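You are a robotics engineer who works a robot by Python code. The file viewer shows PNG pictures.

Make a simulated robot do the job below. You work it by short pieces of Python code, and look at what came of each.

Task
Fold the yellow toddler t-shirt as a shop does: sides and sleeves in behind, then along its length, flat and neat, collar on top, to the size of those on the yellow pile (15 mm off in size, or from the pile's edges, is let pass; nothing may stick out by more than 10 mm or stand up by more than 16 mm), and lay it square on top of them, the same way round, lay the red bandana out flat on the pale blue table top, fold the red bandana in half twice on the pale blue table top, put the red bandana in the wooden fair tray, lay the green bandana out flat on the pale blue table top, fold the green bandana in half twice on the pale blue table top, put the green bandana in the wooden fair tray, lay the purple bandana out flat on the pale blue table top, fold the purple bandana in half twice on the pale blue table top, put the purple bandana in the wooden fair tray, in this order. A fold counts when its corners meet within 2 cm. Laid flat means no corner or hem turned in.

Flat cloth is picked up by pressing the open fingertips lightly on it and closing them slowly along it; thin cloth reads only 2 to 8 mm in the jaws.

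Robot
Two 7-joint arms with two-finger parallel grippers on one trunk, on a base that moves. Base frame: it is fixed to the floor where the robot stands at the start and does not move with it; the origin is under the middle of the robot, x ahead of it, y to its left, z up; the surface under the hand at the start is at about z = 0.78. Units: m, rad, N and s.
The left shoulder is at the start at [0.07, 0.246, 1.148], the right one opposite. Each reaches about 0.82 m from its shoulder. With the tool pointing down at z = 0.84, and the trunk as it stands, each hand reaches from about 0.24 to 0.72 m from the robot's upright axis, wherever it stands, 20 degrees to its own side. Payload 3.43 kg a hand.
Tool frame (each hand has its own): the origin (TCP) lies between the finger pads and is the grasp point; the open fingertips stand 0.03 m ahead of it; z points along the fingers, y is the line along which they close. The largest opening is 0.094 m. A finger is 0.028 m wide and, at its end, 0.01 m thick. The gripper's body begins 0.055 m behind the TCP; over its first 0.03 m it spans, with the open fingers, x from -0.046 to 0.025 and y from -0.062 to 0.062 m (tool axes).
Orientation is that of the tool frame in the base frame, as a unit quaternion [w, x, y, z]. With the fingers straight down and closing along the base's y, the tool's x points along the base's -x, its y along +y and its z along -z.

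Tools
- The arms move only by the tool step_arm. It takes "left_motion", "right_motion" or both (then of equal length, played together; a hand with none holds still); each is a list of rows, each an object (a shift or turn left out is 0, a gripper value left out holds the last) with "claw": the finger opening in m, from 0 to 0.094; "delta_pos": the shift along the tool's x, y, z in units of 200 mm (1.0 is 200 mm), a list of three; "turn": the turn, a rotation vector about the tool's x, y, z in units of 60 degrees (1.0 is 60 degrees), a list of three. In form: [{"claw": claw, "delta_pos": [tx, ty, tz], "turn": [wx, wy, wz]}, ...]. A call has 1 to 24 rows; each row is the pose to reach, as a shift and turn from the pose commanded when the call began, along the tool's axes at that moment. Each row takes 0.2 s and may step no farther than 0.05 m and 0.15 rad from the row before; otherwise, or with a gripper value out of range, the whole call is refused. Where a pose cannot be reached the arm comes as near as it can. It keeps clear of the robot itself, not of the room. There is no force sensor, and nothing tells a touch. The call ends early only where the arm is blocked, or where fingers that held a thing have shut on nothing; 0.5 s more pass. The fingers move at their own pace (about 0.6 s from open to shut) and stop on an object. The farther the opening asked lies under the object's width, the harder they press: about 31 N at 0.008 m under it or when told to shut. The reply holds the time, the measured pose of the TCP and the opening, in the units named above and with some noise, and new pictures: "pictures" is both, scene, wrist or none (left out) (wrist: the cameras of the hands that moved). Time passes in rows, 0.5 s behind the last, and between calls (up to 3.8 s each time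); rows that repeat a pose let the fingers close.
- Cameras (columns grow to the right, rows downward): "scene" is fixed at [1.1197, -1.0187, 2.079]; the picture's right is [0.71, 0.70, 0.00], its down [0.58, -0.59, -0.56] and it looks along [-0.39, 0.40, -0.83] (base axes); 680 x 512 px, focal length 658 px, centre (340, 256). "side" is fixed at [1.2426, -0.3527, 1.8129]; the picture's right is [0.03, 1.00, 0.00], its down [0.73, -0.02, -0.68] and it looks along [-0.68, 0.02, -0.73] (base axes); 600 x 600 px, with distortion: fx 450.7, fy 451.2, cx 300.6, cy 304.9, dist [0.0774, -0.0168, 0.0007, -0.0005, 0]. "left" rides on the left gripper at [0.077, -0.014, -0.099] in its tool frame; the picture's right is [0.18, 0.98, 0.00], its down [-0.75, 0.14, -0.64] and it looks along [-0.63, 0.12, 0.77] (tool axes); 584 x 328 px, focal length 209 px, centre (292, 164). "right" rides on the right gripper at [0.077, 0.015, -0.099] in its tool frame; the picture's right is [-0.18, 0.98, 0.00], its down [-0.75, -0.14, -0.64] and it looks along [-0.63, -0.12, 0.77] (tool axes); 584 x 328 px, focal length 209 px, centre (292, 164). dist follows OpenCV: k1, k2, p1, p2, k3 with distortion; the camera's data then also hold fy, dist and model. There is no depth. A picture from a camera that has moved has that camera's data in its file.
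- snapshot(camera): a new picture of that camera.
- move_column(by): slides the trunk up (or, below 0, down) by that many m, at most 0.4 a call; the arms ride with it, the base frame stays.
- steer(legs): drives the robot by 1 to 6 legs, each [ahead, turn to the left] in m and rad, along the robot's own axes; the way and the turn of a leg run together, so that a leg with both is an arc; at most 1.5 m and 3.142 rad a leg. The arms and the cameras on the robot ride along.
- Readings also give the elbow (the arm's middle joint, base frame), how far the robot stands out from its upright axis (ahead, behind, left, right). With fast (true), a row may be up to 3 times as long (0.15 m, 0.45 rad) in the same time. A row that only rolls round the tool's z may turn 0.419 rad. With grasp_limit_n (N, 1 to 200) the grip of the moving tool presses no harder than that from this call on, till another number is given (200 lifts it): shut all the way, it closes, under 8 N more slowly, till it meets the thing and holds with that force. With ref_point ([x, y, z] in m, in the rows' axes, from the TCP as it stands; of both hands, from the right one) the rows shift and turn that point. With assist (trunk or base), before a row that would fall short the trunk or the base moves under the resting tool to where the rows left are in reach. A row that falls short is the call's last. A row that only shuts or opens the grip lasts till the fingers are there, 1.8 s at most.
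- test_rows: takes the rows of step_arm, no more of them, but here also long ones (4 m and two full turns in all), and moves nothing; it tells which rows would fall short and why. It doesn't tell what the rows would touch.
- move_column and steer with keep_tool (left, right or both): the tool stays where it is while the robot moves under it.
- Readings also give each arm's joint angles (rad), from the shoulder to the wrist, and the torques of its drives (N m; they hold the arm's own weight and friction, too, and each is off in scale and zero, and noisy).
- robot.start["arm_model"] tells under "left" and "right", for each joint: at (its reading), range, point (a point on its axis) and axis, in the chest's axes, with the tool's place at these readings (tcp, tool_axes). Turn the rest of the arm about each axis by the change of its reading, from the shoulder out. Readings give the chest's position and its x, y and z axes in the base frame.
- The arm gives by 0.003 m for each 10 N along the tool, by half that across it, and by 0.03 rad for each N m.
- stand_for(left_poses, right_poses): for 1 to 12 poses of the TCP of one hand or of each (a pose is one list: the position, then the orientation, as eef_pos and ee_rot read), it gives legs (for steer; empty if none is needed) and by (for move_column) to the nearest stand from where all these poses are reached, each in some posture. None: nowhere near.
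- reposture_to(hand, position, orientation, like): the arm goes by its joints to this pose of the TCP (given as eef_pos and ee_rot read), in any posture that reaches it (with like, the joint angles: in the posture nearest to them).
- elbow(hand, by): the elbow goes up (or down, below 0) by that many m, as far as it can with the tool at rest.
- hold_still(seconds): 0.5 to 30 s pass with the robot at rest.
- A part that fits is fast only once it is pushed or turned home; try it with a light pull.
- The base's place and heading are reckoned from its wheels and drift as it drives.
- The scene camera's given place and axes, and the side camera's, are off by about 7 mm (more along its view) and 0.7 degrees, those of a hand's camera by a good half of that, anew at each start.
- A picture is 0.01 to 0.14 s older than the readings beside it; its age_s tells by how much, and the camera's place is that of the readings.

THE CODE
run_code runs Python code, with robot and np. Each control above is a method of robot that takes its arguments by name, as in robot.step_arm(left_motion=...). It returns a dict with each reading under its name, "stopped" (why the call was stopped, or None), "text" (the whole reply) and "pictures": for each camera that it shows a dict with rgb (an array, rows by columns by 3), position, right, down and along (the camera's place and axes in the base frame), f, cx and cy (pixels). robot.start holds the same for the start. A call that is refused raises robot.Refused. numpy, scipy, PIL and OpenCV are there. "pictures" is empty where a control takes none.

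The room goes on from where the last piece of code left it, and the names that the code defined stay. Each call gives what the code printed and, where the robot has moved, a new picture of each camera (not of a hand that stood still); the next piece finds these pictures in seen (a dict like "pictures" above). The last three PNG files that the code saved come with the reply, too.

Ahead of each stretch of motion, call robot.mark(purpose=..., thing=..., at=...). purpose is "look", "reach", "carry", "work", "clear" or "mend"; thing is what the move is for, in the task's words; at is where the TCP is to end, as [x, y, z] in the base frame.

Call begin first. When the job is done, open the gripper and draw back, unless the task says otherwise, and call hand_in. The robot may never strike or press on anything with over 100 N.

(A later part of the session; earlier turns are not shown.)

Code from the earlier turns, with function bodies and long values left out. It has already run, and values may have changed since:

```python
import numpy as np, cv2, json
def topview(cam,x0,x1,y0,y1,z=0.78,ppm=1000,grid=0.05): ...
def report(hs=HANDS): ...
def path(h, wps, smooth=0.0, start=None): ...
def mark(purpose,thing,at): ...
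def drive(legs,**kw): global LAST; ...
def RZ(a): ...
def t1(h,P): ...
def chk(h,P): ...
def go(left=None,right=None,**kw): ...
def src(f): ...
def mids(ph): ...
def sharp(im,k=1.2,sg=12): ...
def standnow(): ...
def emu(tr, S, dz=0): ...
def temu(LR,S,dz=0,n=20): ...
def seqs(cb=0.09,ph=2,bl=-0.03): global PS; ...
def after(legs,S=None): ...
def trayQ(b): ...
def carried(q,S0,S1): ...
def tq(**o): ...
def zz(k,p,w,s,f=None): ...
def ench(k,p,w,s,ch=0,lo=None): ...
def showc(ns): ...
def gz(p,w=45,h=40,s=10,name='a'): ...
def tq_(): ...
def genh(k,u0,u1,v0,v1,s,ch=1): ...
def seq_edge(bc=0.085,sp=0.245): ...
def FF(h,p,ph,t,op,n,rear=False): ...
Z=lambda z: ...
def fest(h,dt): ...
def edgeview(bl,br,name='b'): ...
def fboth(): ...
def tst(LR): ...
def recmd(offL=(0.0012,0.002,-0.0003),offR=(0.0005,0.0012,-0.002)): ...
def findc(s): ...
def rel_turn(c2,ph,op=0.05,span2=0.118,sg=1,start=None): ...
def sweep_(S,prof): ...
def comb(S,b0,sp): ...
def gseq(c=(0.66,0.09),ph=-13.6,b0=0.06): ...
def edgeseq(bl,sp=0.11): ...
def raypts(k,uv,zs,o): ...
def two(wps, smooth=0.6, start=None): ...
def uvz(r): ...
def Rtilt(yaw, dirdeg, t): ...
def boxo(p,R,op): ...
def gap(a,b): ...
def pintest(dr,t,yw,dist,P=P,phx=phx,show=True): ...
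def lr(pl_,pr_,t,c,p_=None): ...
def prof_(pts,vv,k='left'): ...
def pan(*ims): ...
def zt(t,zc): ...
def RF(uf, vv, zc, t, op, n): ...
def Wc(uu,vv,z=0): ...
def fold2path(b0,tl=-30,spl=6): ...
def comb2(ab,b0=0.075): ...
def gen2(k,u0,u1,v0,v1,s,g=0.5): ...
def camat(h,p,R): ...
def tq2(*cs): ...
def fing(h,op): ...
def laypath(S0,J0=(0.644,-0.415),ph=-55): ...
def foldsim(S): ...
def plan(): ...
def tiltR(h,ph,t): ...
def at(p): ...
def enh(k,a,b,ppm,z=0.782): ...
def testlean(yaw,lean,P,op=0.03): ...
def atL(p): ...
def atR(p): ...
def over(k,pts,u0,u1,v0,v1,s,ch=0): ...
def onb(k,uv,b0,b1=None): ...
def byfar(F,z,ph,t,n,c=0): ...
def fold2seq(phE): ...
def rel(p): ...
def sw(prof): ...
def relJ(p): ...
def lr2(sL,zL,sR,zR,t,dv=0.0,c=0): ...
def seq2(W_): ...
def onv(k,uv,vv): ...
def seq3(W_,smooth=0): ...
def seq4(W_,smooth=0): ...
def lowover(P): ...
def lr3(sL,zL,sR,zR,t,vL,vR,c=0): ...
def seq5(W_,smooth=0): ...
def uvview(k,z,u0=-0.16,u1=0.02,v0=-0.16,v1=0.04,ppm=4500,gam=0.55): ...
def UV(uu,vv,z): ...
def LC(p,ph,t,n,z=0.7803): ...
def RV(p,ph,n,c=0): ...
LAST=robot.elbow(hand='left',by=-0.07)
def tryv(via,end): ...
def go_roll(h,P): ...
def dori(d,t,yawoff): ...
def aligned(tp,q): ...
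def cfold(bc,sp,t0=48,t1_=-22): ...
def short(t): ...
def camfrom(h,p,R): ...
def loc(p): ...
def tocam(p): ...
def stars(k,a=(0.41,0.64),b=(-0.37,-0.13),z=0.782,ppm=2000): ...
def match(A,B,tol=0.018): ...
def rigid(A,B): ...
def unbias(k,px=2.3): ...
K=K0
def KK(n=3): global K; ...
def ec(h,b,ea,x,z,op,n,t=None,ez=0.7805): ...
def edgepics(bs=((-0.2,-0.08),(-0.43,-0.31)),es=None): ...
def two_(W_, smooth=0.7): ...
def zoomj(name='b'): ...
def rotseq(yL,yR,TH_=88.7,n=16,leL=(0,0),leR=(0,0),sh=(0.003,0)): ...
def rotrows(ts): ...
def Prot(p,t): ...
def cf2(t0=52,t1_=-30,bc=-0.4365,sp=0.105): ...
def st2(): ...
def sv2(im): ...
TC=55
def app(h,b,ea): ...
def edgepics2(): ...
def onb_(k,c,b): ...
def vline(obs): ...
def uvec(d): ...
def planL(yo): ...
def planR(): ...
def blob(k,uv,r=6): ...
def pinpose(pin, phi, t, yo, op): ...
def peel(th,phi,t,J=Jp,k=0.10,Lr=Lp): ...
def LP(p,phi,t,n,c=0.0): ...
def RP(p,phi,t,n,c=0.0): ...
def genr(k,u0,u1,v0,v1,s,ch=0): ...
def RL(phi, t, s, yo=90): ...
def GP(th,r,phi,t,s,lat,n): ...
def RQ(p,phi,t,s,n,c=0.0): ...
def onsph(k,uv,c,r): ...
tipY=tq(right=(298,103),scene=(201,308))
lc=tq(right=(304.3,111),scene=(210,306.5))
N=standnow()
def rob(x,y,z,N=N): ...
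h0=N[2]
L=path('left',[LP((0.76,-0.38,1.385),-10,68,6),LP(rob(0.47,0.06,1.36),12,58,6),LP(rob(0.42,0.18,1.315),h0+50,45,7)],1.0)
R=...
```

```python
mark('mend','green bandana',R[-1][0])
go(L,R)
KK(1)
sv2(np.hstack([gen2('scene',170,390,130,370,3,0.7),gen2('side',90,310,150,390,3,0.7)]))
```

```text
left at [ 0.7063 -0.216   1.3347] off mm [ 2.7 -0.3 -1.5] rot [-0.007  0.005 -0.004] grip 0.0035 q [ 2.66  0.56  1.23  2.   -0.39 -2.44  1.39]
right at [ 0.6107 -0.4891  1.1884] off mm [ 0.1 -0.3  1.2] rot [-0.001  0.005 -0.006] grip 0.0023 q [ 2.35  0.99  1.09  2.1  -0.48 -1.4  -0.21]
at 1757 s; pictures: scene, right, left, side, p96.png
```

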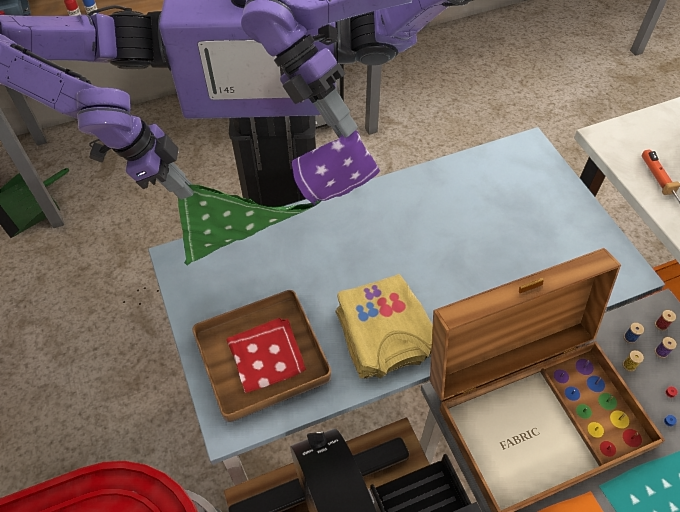

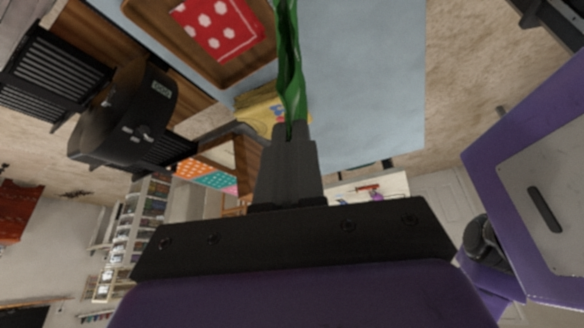

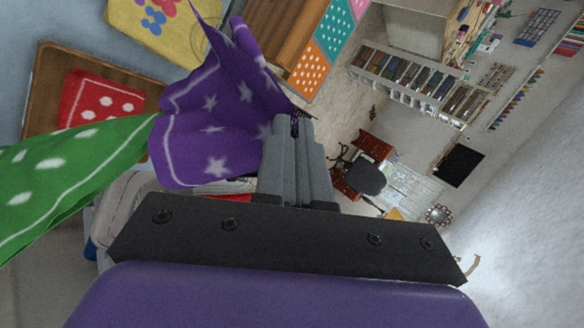

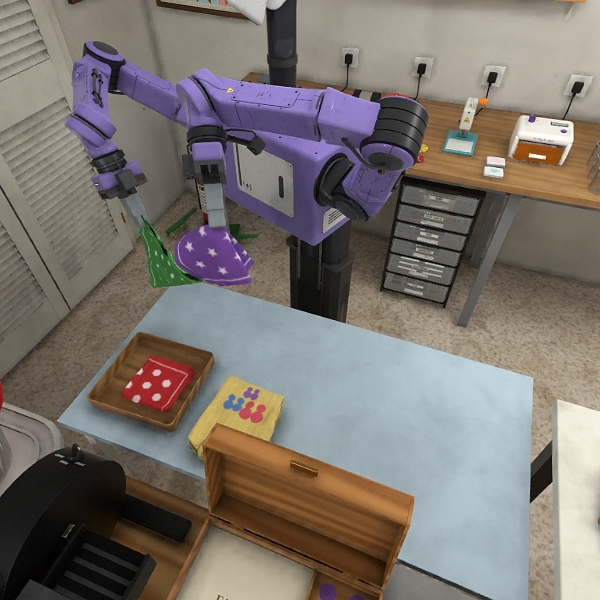

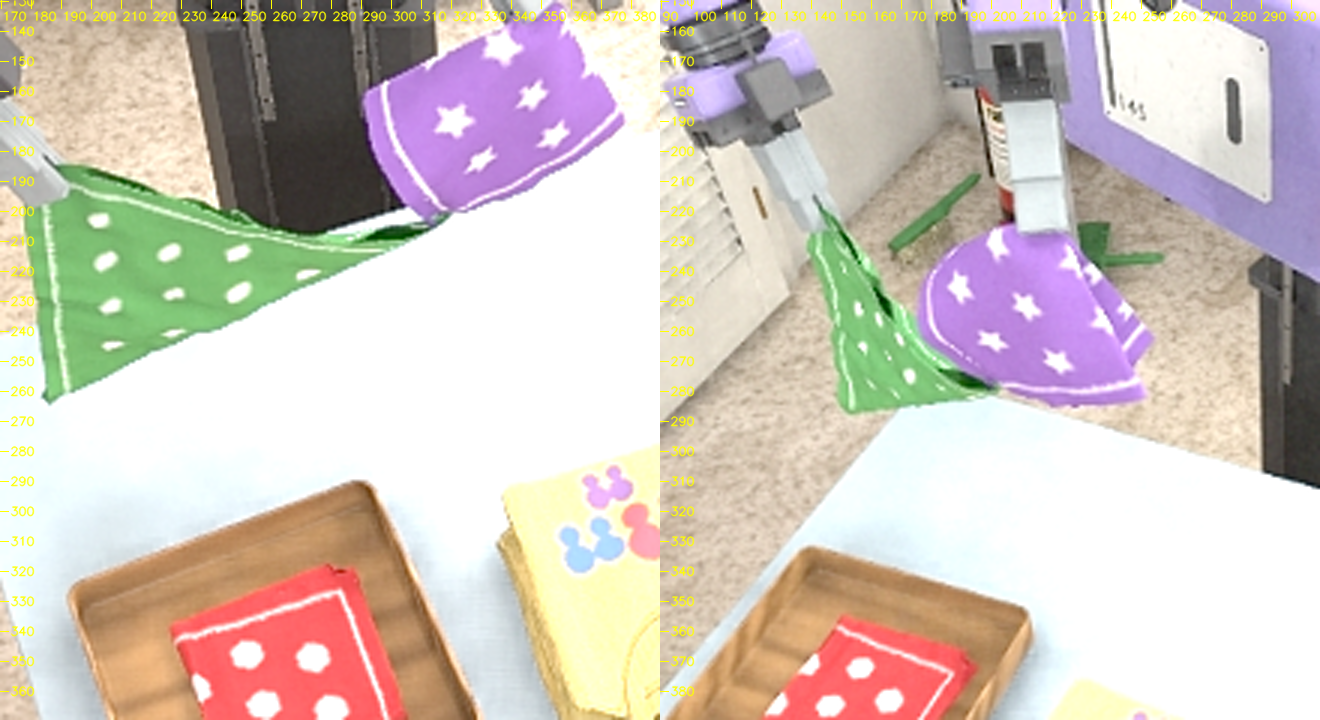

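```python
KK(4)
sv2(sharp(gen2('scene',170,325,175,270,8,0.8),0.8,8))
sv2(sharp(gen2('side',125,210,205,295,11,0.8),0.8,11))
sv2(np.hstack([gen2('right',255,325,0,150,6,0.6),gen2('left',0,170,100,250,6,0.6)[:900]]))
```

```text
at 1757 s; pictures: p97.png, p98.png, p99.png
```

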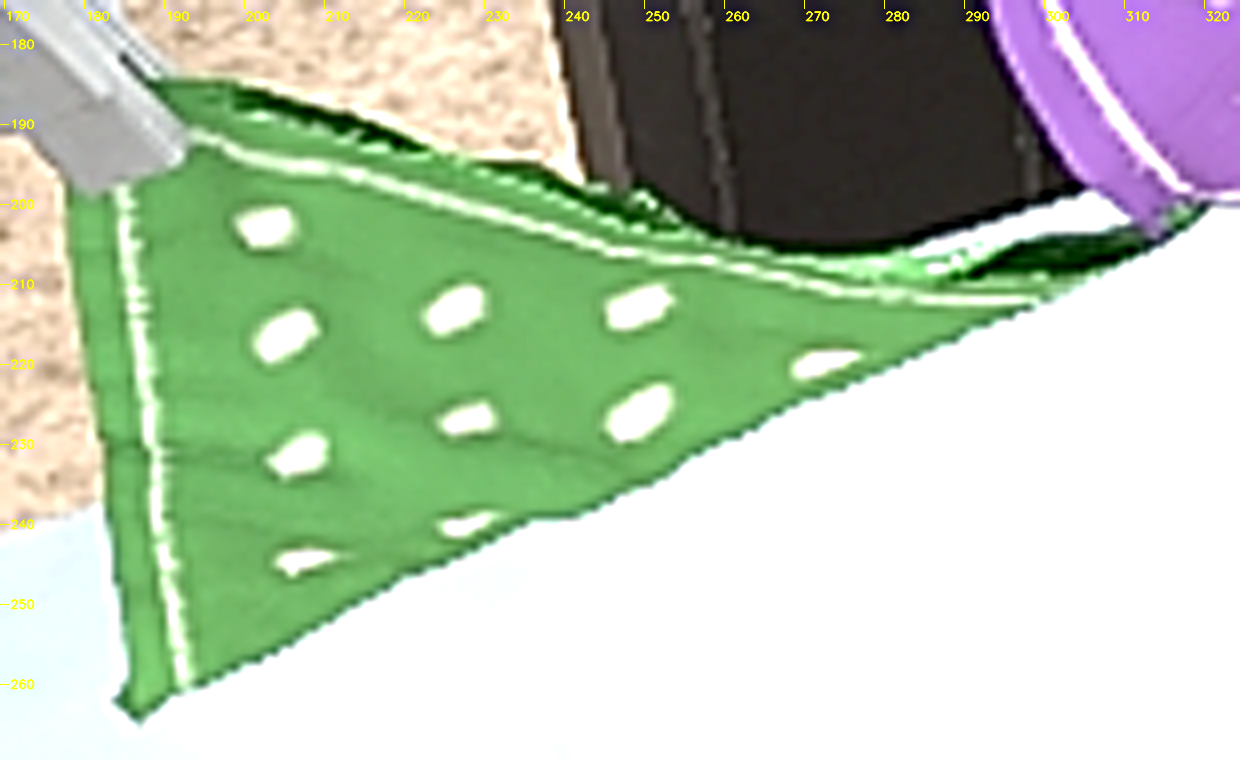

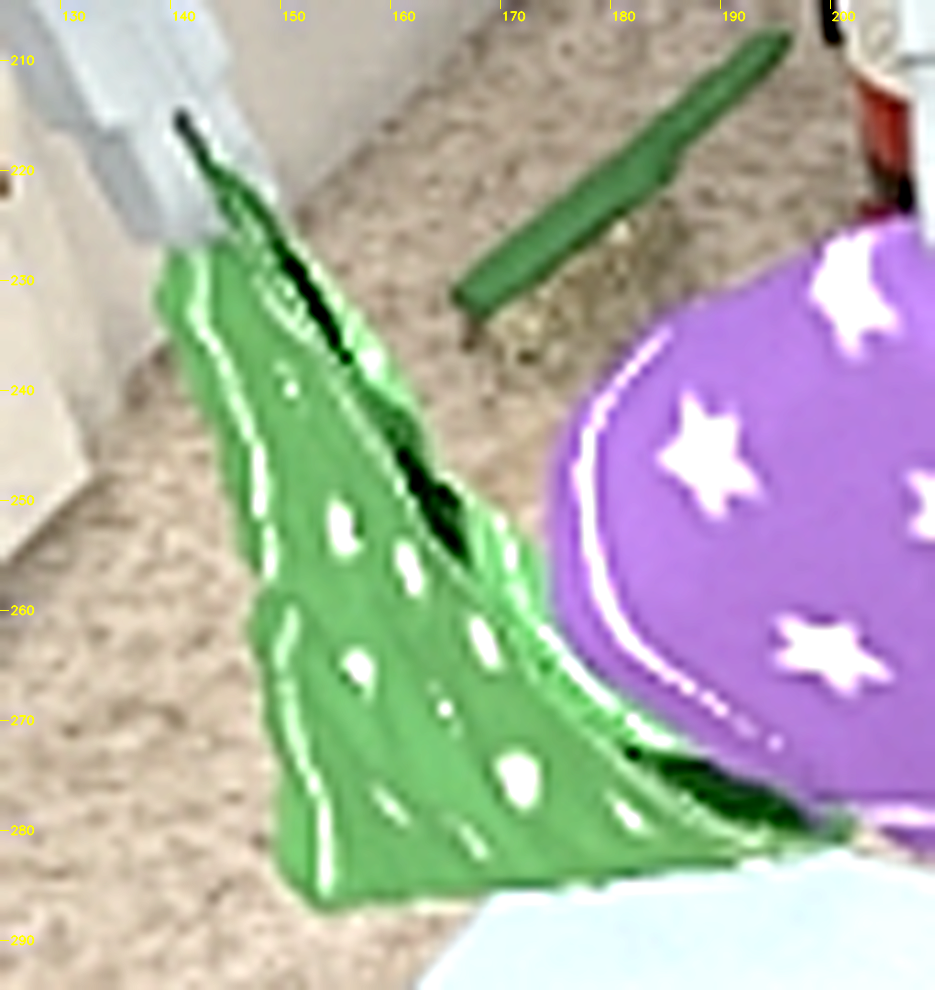

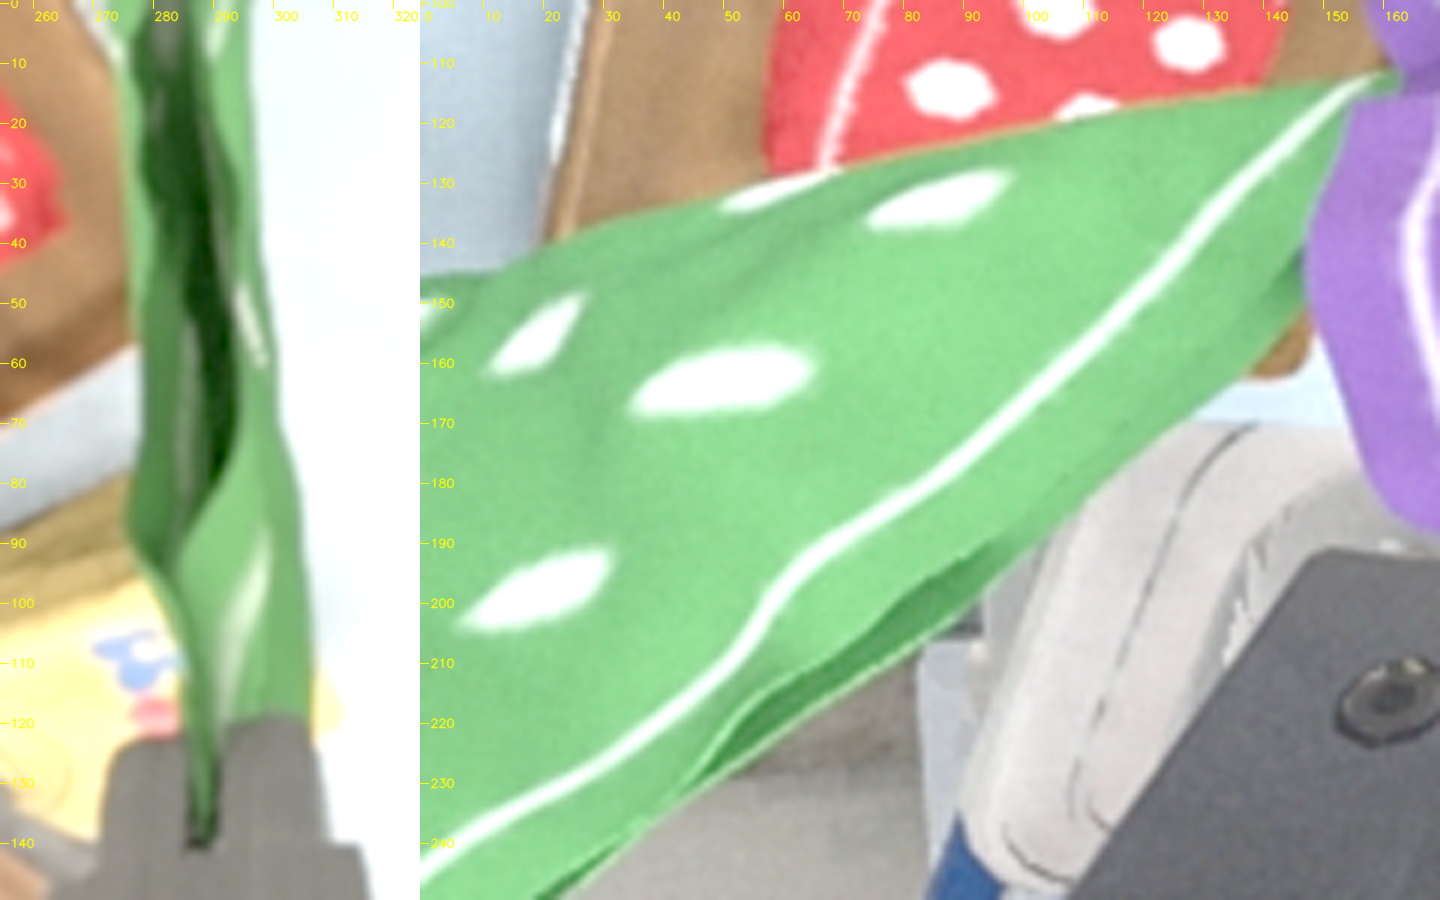

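```python
N=standnow();S=np.array([0.125,0.05]);dd=N[:2]-S;br=np.degrees(np.arctan2(dd[1],dd[0]))
legs=[[0,float(np.radians(br-N[2]))],[-float(np.linalg.norm(dd)),0],[0,float(np.radians(0-br))]];print(legs)
mark('mend','green bandana',(0.535,-0.06,1.19))
drive(legs);print(LAST['stopped'],standnow())
KK(2)
sv2(np.hstack([gen2('scene',260,500,40,300,3,0.7),gen2('side',220,460,160,420,3,0.7)]))
sv2(np.vstack([K['left']['rgb'],K['right']['rgb']]))
```

```text
[[0, -0.770212587675631], [-0.31739167311675914, 0], [0, 1.1111139536589039]]
[0.1376, 0.0037, -0.405] [0.46, 0.27, 0.44, 0.55]
left at [0.5346 0.2197 1.3342] off mm [ 2.5  1.3 -2. ] rot [-0.007  0.002 -0.006] grip 0.0035 q [ 2.66  0.56  1.22  2.01 -0.39 -2.43  1.38]
right at [ 0.5377 -0.0707  1.1885] off mm [ 0.2 -0.8  1.3] rot [-0.001 -0.001 -0.005] grip 0.0023 q [ 2.35  0.99  1.09  2.1  -0.48 -1.4  -0.21]
None [0.12677315 0.05197233 0.34008181 1.2388    ]
at 1766 s; pictures: scene, right, left, side, p100.png, p101.png
```

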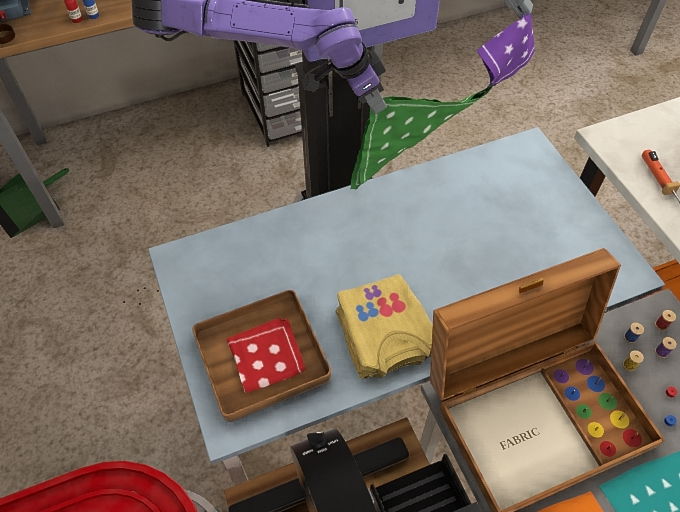

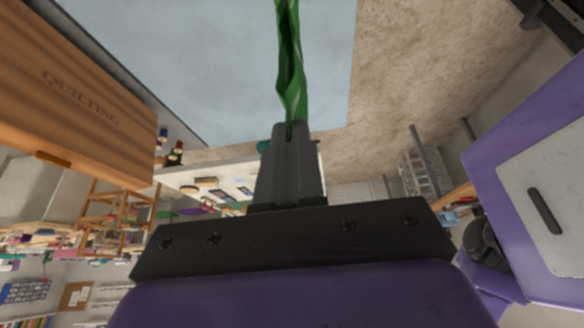

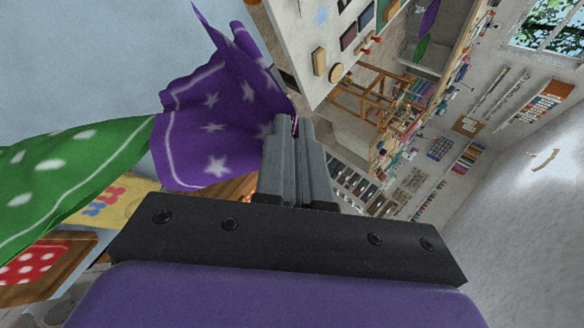

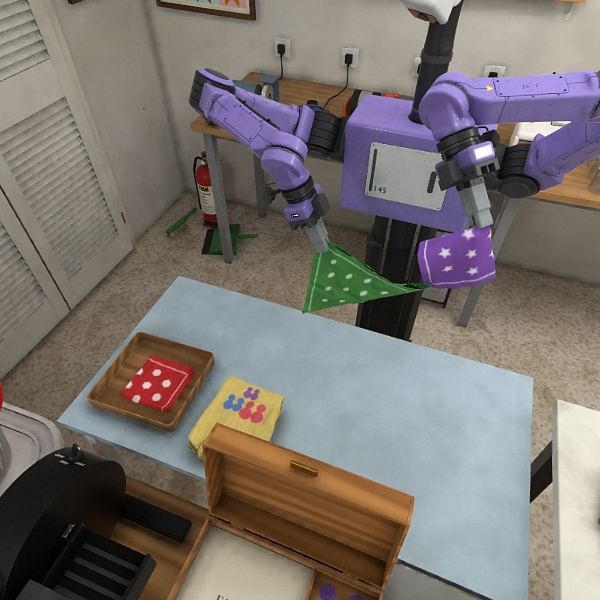

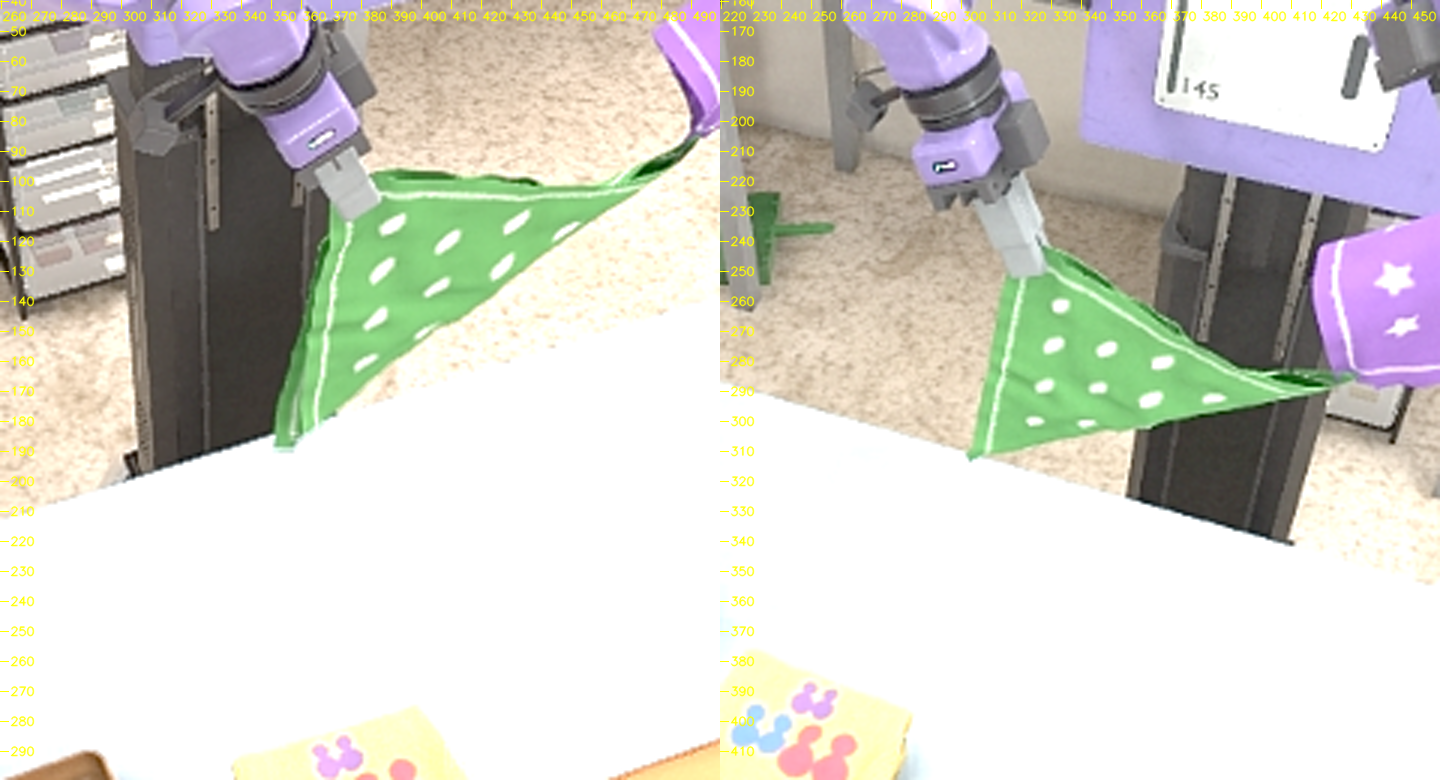

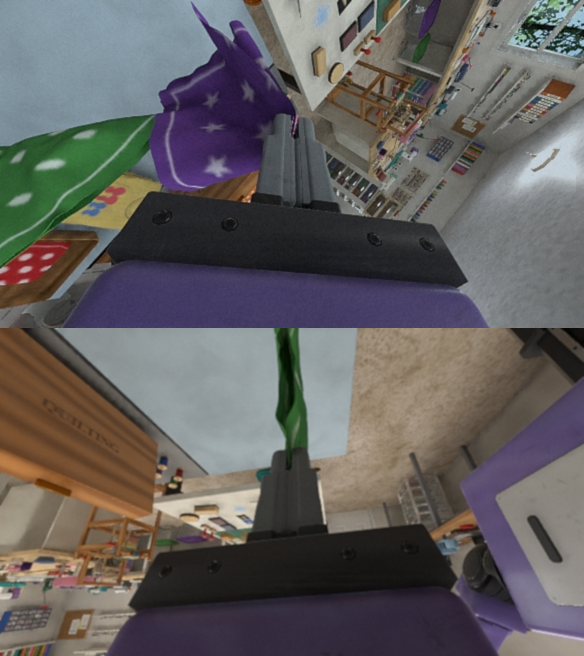

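```python
Jn=np.array([0.648,0.078,0.783])
def PP(th,t,n,k=0.08,phi=45): 
    r=0.160*(1-k*np.sin(np.radians(2*th)));return LP(Jn+r*(np.cos(np.radians(th))*uvec(45)+Z(np.sin(np.radians(th)))),phi,t,n)
L=path('left',[LP((0.60,0.03,1.11),50,22,12),LP((0.628,0.035,0.995),48,12,6),LP((0.660,0.090,0.948),46,10,5),PP(70,10,2),PP(55,12,3)],0.9)
R=path('right',[RQ((0.51,-0.195,1.075),-22,0,14,12),RQ((0.525,-0.17,1.015),-26,0,12,6),RQ((0.568,-0.078,0.968),-28,0,10,5),RQ((0.573,-0.070,0.958),-28,0,8,2),RQ((0.573,-0.070,0.952),-28,0,6,3)],0.9)
print(tst((L,R)),min(gap(l,r) for l,r in zip(L,R)),chk('left',L),chk('right',R))
print([round(float(np.linalg.norm((l[0]+0.03*l[1][:,2]-Z(0.15))-(r[0]+0.03*r[1][:,2]))),3) for l,r in zip(L,R)])
if tst((L,R)).startswith('every'):
    mark('mend','purple bandana',L[-1][0])
    go(L,R)
    KK(3)
    sv2(np.hstack([gen2('scene',330,510,130,310,4,0.8),gen2('side',260,440,270,450,4,0.8)]))
    sv2(np.vstack([gen2('left',60,400,0,220,3,0.7),gen2('right',120,460,0,180,3,0.7)]))
```

```text
every row is in reach 0.074 [0.024 0.033] [0.023 0.036]
[0.287, 0.282, 0.278, 0.274, 0.271, 0.269, 0.267, 0.266, 0.266, 0.266, 0.267, 0.268, 0.27, 0.273, 0.275, 0.279, 0.281, 0.282, 0.279, 0.273, 0.268, 0.263, 0.262, 0.27, 0.282, 0.294, 0.306, 0.317]
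left at [0.7053 0.1307 0.9316] off mm [ 1.7 -2.9 -2. ] rot [-0.01   0.004 -0.007] grip 0.0035 q [ 1.49  0.3   1.31  1.29 -1.3  -1.58  0.73]
right at [ 0.5724 -0.0741  0.983 ] off mm [ 0.9 -1.3  1.2] rot [-0.001 -0.005 -0.006] grip 0.0023 q [ 2.02  0.67  0.86  2.02 -1.12 -1.11  0.43]
at 1773 s; pictures: scene, right, left, side, p102.png, p103.png
```

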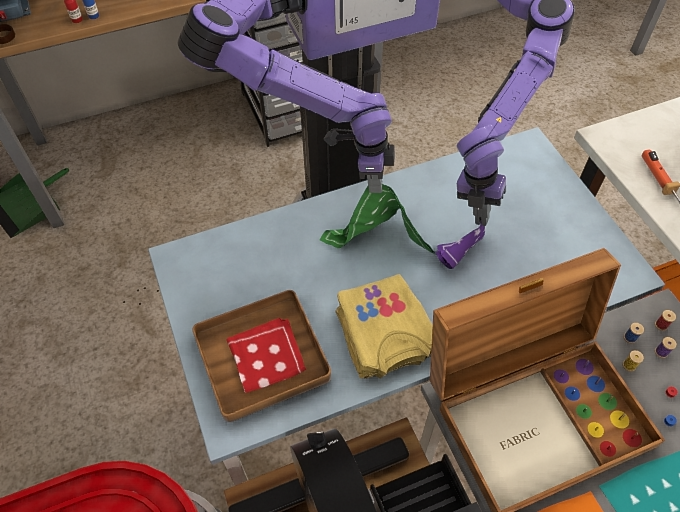

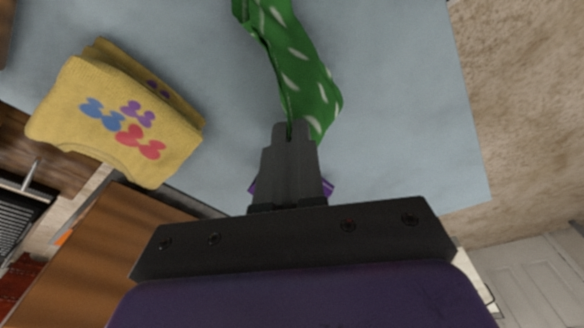

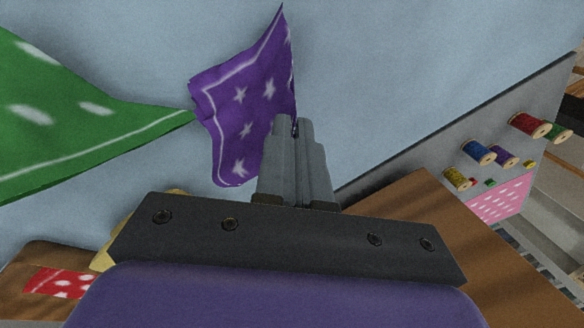

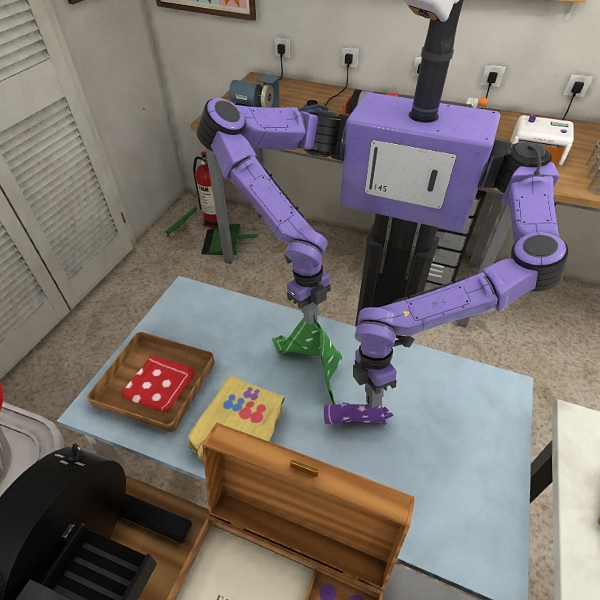

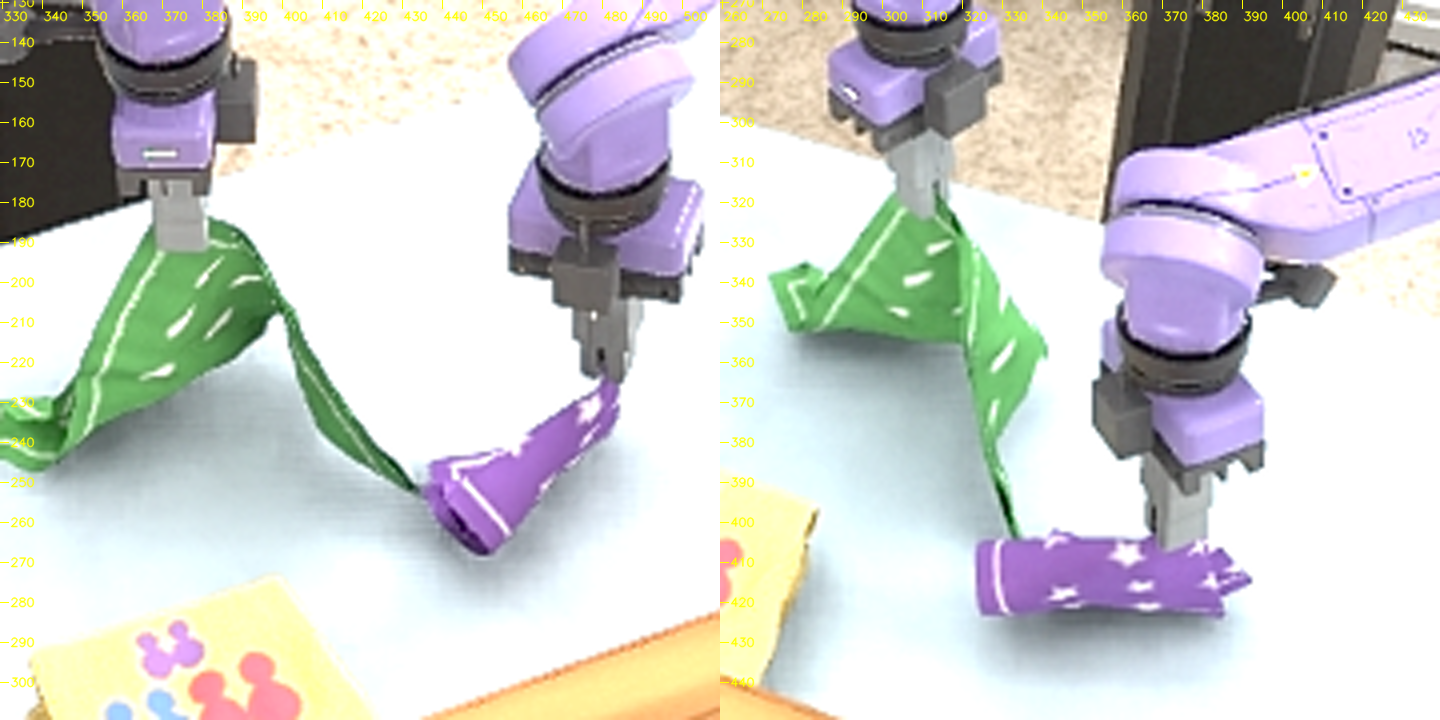

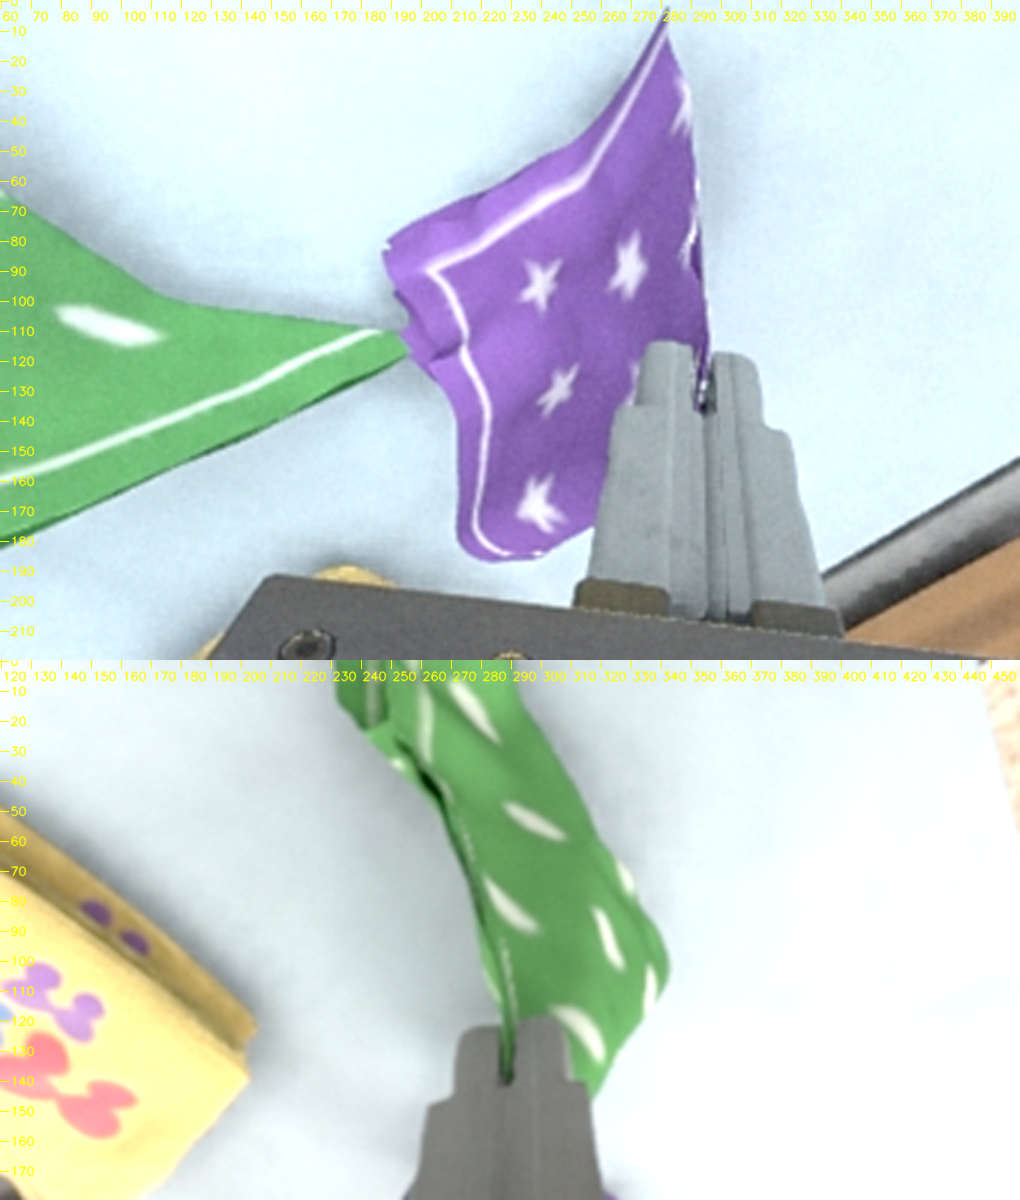

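```python
for f in ['PP','LP','RQ','RP','Lw','RL','dori','path','go','chk','t1','tst','gap','temu','mark','drive','KK','sv2','table','gen2','genh','genr','tq','onz','blob','proj','pinpose','ec','two_','tiltR','report','standnow','topview','cur','meas','sync']:
    try: print(src(globals()[f]))
    except Exception as e: print(f,'ERR',e)
```

```text
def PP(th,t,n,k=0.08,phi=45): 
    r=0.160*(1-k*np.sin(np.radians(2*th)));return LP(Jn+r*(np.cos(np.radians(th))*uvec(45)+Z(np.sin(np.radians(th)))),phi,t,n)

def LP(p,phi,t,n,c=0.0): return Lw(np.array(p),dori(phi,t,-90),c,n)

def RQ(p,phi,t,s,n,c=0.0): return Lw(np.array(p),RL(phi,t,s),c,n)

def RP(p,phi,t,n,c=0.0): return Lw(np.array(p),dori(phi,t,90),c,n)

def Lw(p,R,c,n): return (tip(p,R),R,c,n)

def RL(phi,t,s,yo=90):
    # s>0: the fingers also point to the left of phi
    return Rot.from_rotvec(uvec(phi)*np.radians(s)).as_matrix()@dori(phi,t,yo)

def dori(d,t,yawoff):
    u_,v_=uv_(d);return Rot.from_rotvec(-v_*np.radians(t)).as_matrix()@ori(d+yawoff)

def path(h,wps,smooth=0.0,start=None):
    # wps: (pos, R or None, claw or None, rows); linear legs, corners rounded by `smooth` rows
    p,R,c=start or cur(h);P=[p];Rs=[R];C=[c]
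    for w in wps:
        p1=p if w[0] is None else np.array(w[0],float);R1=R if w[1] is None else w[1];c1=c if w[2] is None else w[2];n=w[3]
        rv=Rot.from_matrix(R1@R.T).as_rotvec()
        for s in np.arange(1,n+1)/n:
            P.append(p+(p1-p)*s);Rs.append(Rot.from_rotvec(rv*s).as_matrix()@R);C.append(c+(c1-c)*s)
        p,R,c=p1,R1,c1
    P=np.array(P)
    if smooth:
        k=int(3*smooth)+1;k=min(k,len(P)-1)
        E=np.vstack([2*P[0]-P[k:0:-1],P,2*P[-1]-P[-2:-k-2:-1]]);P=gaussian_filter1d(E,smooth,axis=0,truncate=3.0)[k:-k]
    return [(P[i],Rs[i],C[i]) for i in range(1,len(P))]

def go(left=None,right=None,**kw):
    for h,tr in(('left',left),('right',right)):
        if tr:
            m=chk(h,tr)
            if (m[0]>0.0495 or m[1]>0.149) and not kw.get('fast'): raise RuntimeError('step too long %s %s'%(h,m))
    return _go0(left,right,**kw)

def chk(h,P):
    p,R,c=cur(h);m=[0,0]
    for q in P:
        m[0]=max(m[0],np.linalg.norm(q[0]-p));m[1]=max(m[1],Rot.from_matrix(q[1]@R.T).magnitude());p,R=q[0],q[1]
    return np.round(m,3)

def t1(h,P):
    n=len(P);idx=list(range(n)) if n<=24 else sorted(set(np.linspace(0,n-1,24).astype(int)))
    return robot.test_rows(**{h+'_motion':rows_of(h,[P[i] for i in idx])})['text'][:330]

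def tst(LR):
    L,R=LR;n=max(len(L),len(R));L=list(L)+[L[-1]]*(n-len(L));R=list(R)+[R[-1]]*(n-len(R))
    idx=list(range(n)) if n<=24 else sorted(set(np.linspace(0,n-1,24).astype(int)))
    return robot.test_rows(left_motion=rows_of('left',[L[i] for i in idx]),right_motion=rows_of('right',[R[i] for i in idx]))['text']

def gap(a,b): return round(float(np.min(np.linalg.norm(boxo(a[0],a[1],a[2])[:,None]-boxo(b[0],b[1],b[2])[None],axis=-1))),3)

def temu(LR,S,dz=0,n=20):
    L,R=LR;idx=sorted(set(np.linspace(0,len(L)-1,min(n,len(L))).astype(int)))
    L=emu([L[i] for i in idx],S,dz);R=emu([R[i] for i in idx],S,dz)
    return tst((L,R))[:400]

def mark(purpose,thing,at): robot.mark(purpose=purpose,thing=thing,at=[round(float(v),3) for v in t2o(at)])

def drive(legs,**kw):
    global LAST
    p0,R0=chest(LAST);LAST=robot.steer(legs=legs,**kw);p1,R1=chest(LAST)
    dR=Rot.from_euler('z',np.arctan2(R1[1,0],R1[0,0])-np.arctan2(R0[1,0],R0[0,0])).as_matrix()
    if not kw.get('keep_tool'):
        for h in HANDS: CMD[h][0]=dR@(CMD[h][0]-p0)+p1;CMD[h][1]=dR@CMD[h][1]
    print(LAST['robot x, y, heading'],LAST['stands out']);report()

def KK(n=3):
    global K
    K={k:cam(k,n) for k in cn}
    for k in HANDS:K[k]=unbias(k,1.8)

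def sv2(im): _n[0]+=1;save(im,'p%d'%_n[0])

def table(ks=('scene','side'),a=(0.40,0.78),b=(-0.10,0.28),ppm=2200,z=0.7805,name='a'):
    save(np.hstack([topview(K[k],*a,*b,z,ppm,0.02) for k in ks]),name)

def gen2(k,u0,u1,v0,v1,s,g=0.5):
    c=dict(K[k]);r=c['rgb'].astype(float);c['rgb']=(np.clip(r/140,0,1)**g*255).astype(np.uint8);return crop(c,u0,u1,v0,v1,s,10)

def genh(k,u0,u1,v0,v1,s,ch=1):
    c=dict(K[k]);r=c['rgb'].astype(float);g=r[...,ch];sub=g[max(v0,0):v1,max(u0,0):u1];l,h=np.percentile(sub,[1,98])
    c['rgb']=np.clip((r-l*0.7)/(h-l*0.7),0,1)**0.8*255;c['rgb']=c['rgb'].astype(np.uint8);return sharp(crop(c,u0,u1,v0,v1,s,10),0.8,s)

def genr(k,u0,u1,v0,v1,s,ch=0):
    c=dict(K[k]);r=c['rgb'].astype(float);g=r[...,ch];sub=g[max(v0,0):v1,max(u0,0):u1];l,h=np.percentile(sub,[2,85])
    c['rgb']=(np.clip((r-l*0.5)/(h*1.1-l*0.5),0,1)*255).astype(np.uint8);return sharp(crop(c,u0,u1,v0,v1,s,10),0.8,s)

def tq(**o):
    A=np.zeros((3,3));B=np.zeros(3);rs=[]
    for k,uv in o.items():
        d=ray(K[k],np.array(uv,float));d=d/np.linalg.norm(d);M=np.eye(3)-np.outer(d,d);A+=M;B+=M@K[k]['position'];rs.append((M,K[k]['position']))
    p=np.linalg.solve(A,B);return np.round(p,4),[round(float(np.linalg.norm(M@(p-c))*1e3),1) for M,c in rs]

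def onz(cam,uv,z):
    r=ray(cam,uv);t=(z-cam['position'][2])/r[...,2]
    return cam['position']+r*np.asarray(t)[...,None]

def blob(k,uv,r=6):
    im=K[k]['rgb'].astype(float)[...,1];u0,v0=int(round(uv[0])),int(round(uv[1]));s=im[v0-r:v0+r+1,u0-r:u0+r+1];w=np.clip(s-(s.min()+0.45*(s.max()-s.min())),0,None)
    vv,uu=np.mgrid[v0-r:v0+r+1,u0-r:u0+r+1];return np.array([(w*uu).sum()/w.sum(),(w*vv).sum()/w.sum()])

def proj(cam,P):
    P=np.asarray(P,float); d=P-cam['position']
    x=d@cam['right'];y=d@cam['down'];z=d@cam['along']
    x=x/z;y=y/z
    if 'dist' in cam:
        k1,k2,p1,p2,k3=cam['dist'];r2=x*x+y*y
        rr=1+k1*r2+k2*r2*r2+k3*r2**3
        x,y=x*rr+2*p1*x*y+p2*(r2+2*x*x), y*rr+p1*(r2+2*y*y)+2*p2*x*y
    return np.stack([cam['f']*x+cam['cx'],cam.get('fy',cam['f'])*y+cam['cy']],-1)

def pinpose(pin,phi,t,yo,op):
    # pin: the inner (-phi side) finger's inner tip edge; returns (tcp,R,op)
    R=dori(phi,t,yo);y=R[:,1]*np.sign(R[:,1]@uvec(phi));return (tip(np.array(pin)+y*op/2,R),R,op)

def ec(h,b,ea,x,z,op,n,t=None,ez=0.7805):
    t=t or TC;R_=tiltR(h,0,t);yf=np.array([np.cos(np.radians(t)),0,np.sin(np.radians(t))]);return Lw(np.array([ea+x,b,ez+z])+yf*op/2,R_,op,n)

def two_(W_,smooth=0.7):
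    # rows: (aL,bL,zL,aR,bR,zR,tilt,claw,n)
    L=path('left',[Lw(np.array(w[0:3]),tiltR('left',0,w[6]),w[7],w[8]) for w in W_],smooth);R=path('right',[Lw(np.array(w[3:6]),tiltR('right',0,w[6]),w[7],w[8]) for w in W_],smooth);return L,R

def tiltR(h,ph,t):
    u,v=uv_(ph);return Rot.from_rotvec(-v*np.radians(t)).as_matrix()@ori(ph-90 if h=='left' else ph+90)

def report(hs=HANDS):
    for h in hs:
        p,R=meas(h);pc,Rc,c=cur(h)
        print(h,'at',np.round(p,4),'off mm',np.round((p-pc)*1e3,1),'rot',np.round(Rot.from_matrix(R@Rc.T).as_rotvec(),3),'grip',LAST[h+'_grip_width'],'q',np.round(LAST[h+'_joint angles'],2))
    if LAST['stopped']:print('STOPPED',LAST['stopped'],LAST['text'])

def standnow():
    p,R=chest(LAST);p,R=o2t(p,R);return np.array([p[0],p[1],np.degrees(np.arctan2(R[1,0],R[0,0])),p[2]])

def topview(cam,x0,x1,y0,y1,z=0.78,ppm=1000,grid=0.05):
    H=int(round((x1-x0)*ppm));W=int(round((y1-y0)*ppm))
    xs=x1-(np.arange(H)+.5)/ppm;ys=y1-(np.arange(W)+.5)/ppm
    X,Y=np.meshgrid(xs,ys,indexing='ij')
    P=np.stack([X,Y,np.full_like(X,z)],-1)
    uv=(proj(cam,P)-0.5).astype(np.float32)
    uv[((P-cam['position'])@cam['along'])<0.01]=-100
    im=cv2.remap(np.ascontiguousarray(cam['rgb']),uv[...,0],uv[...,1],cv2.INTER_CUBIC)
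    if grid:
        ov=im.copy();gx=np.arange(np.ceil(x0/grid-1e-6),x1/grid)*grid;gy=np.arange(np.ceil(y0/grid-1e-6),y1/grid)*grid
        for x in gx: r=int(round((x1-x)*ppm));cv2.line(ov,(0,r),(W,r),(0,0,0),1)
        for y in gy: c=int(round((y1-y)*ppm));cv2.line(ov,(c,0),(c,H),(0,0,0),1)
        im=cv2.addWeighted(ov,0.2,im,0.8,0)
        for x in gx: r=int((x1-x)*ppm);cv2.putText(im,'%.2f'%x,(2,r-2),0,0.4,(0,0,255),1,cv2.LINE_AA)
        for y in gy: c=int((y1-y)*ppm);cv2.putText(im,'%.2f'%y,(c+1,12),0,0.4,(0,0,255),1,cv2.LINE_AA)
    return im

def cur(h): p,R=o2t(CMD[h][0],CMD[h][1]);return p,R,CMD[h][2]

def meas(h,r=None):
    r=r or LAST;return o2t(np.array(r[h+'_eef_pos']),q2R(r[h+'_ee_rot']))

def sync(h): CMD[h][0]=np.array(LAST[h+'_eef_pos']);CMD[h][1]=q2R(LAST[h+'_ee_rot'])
at 1773 s; pictures: none, as the robot has not moved
```

```python
KK(3);report();print(standnow())
sv2(np.hstack([K['scene']['rgb'][:512,:680],np.pad(K['side']['rgb'][:512,:600],((0,0),(0,0),(0,0)))]))
sv2(np.hstack([topview(K[k],0.38,0.90,-0.30,0.30,0.7805,1300,0.05) for k in ('scene','side')]))
sv2(np.vstack([cv2.resize(K[k]['rgb'],None,fx=1.8,fy=1.8,interpolation=cv2.INTER_CUBIC) for k in ('left','right')]))
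```

```text
left at [0.7053 0.1307 0.9316] off mm [ 1.7 -2.9 -2. ] rot [-0.01   0.004 -0.007] grip 0.0035 q [ 1.49  0.3   1.31  1.29 -1.3  -1.58  0.73]
right at [ 0.5724 -0.0741  0.983 ] off mm [ 0.9 -1.3  1.2] rot [-0.001 -0.005 -0.006] grip 0.0023 q [ 2.02  0.67  0.86  2.02 -1.12 -1.11  0.43]
[0.12726782 0.05284141 0.2911783  1.2436    ]
at 1773 s; pictures: p104.png, p105.png, p106.png
```

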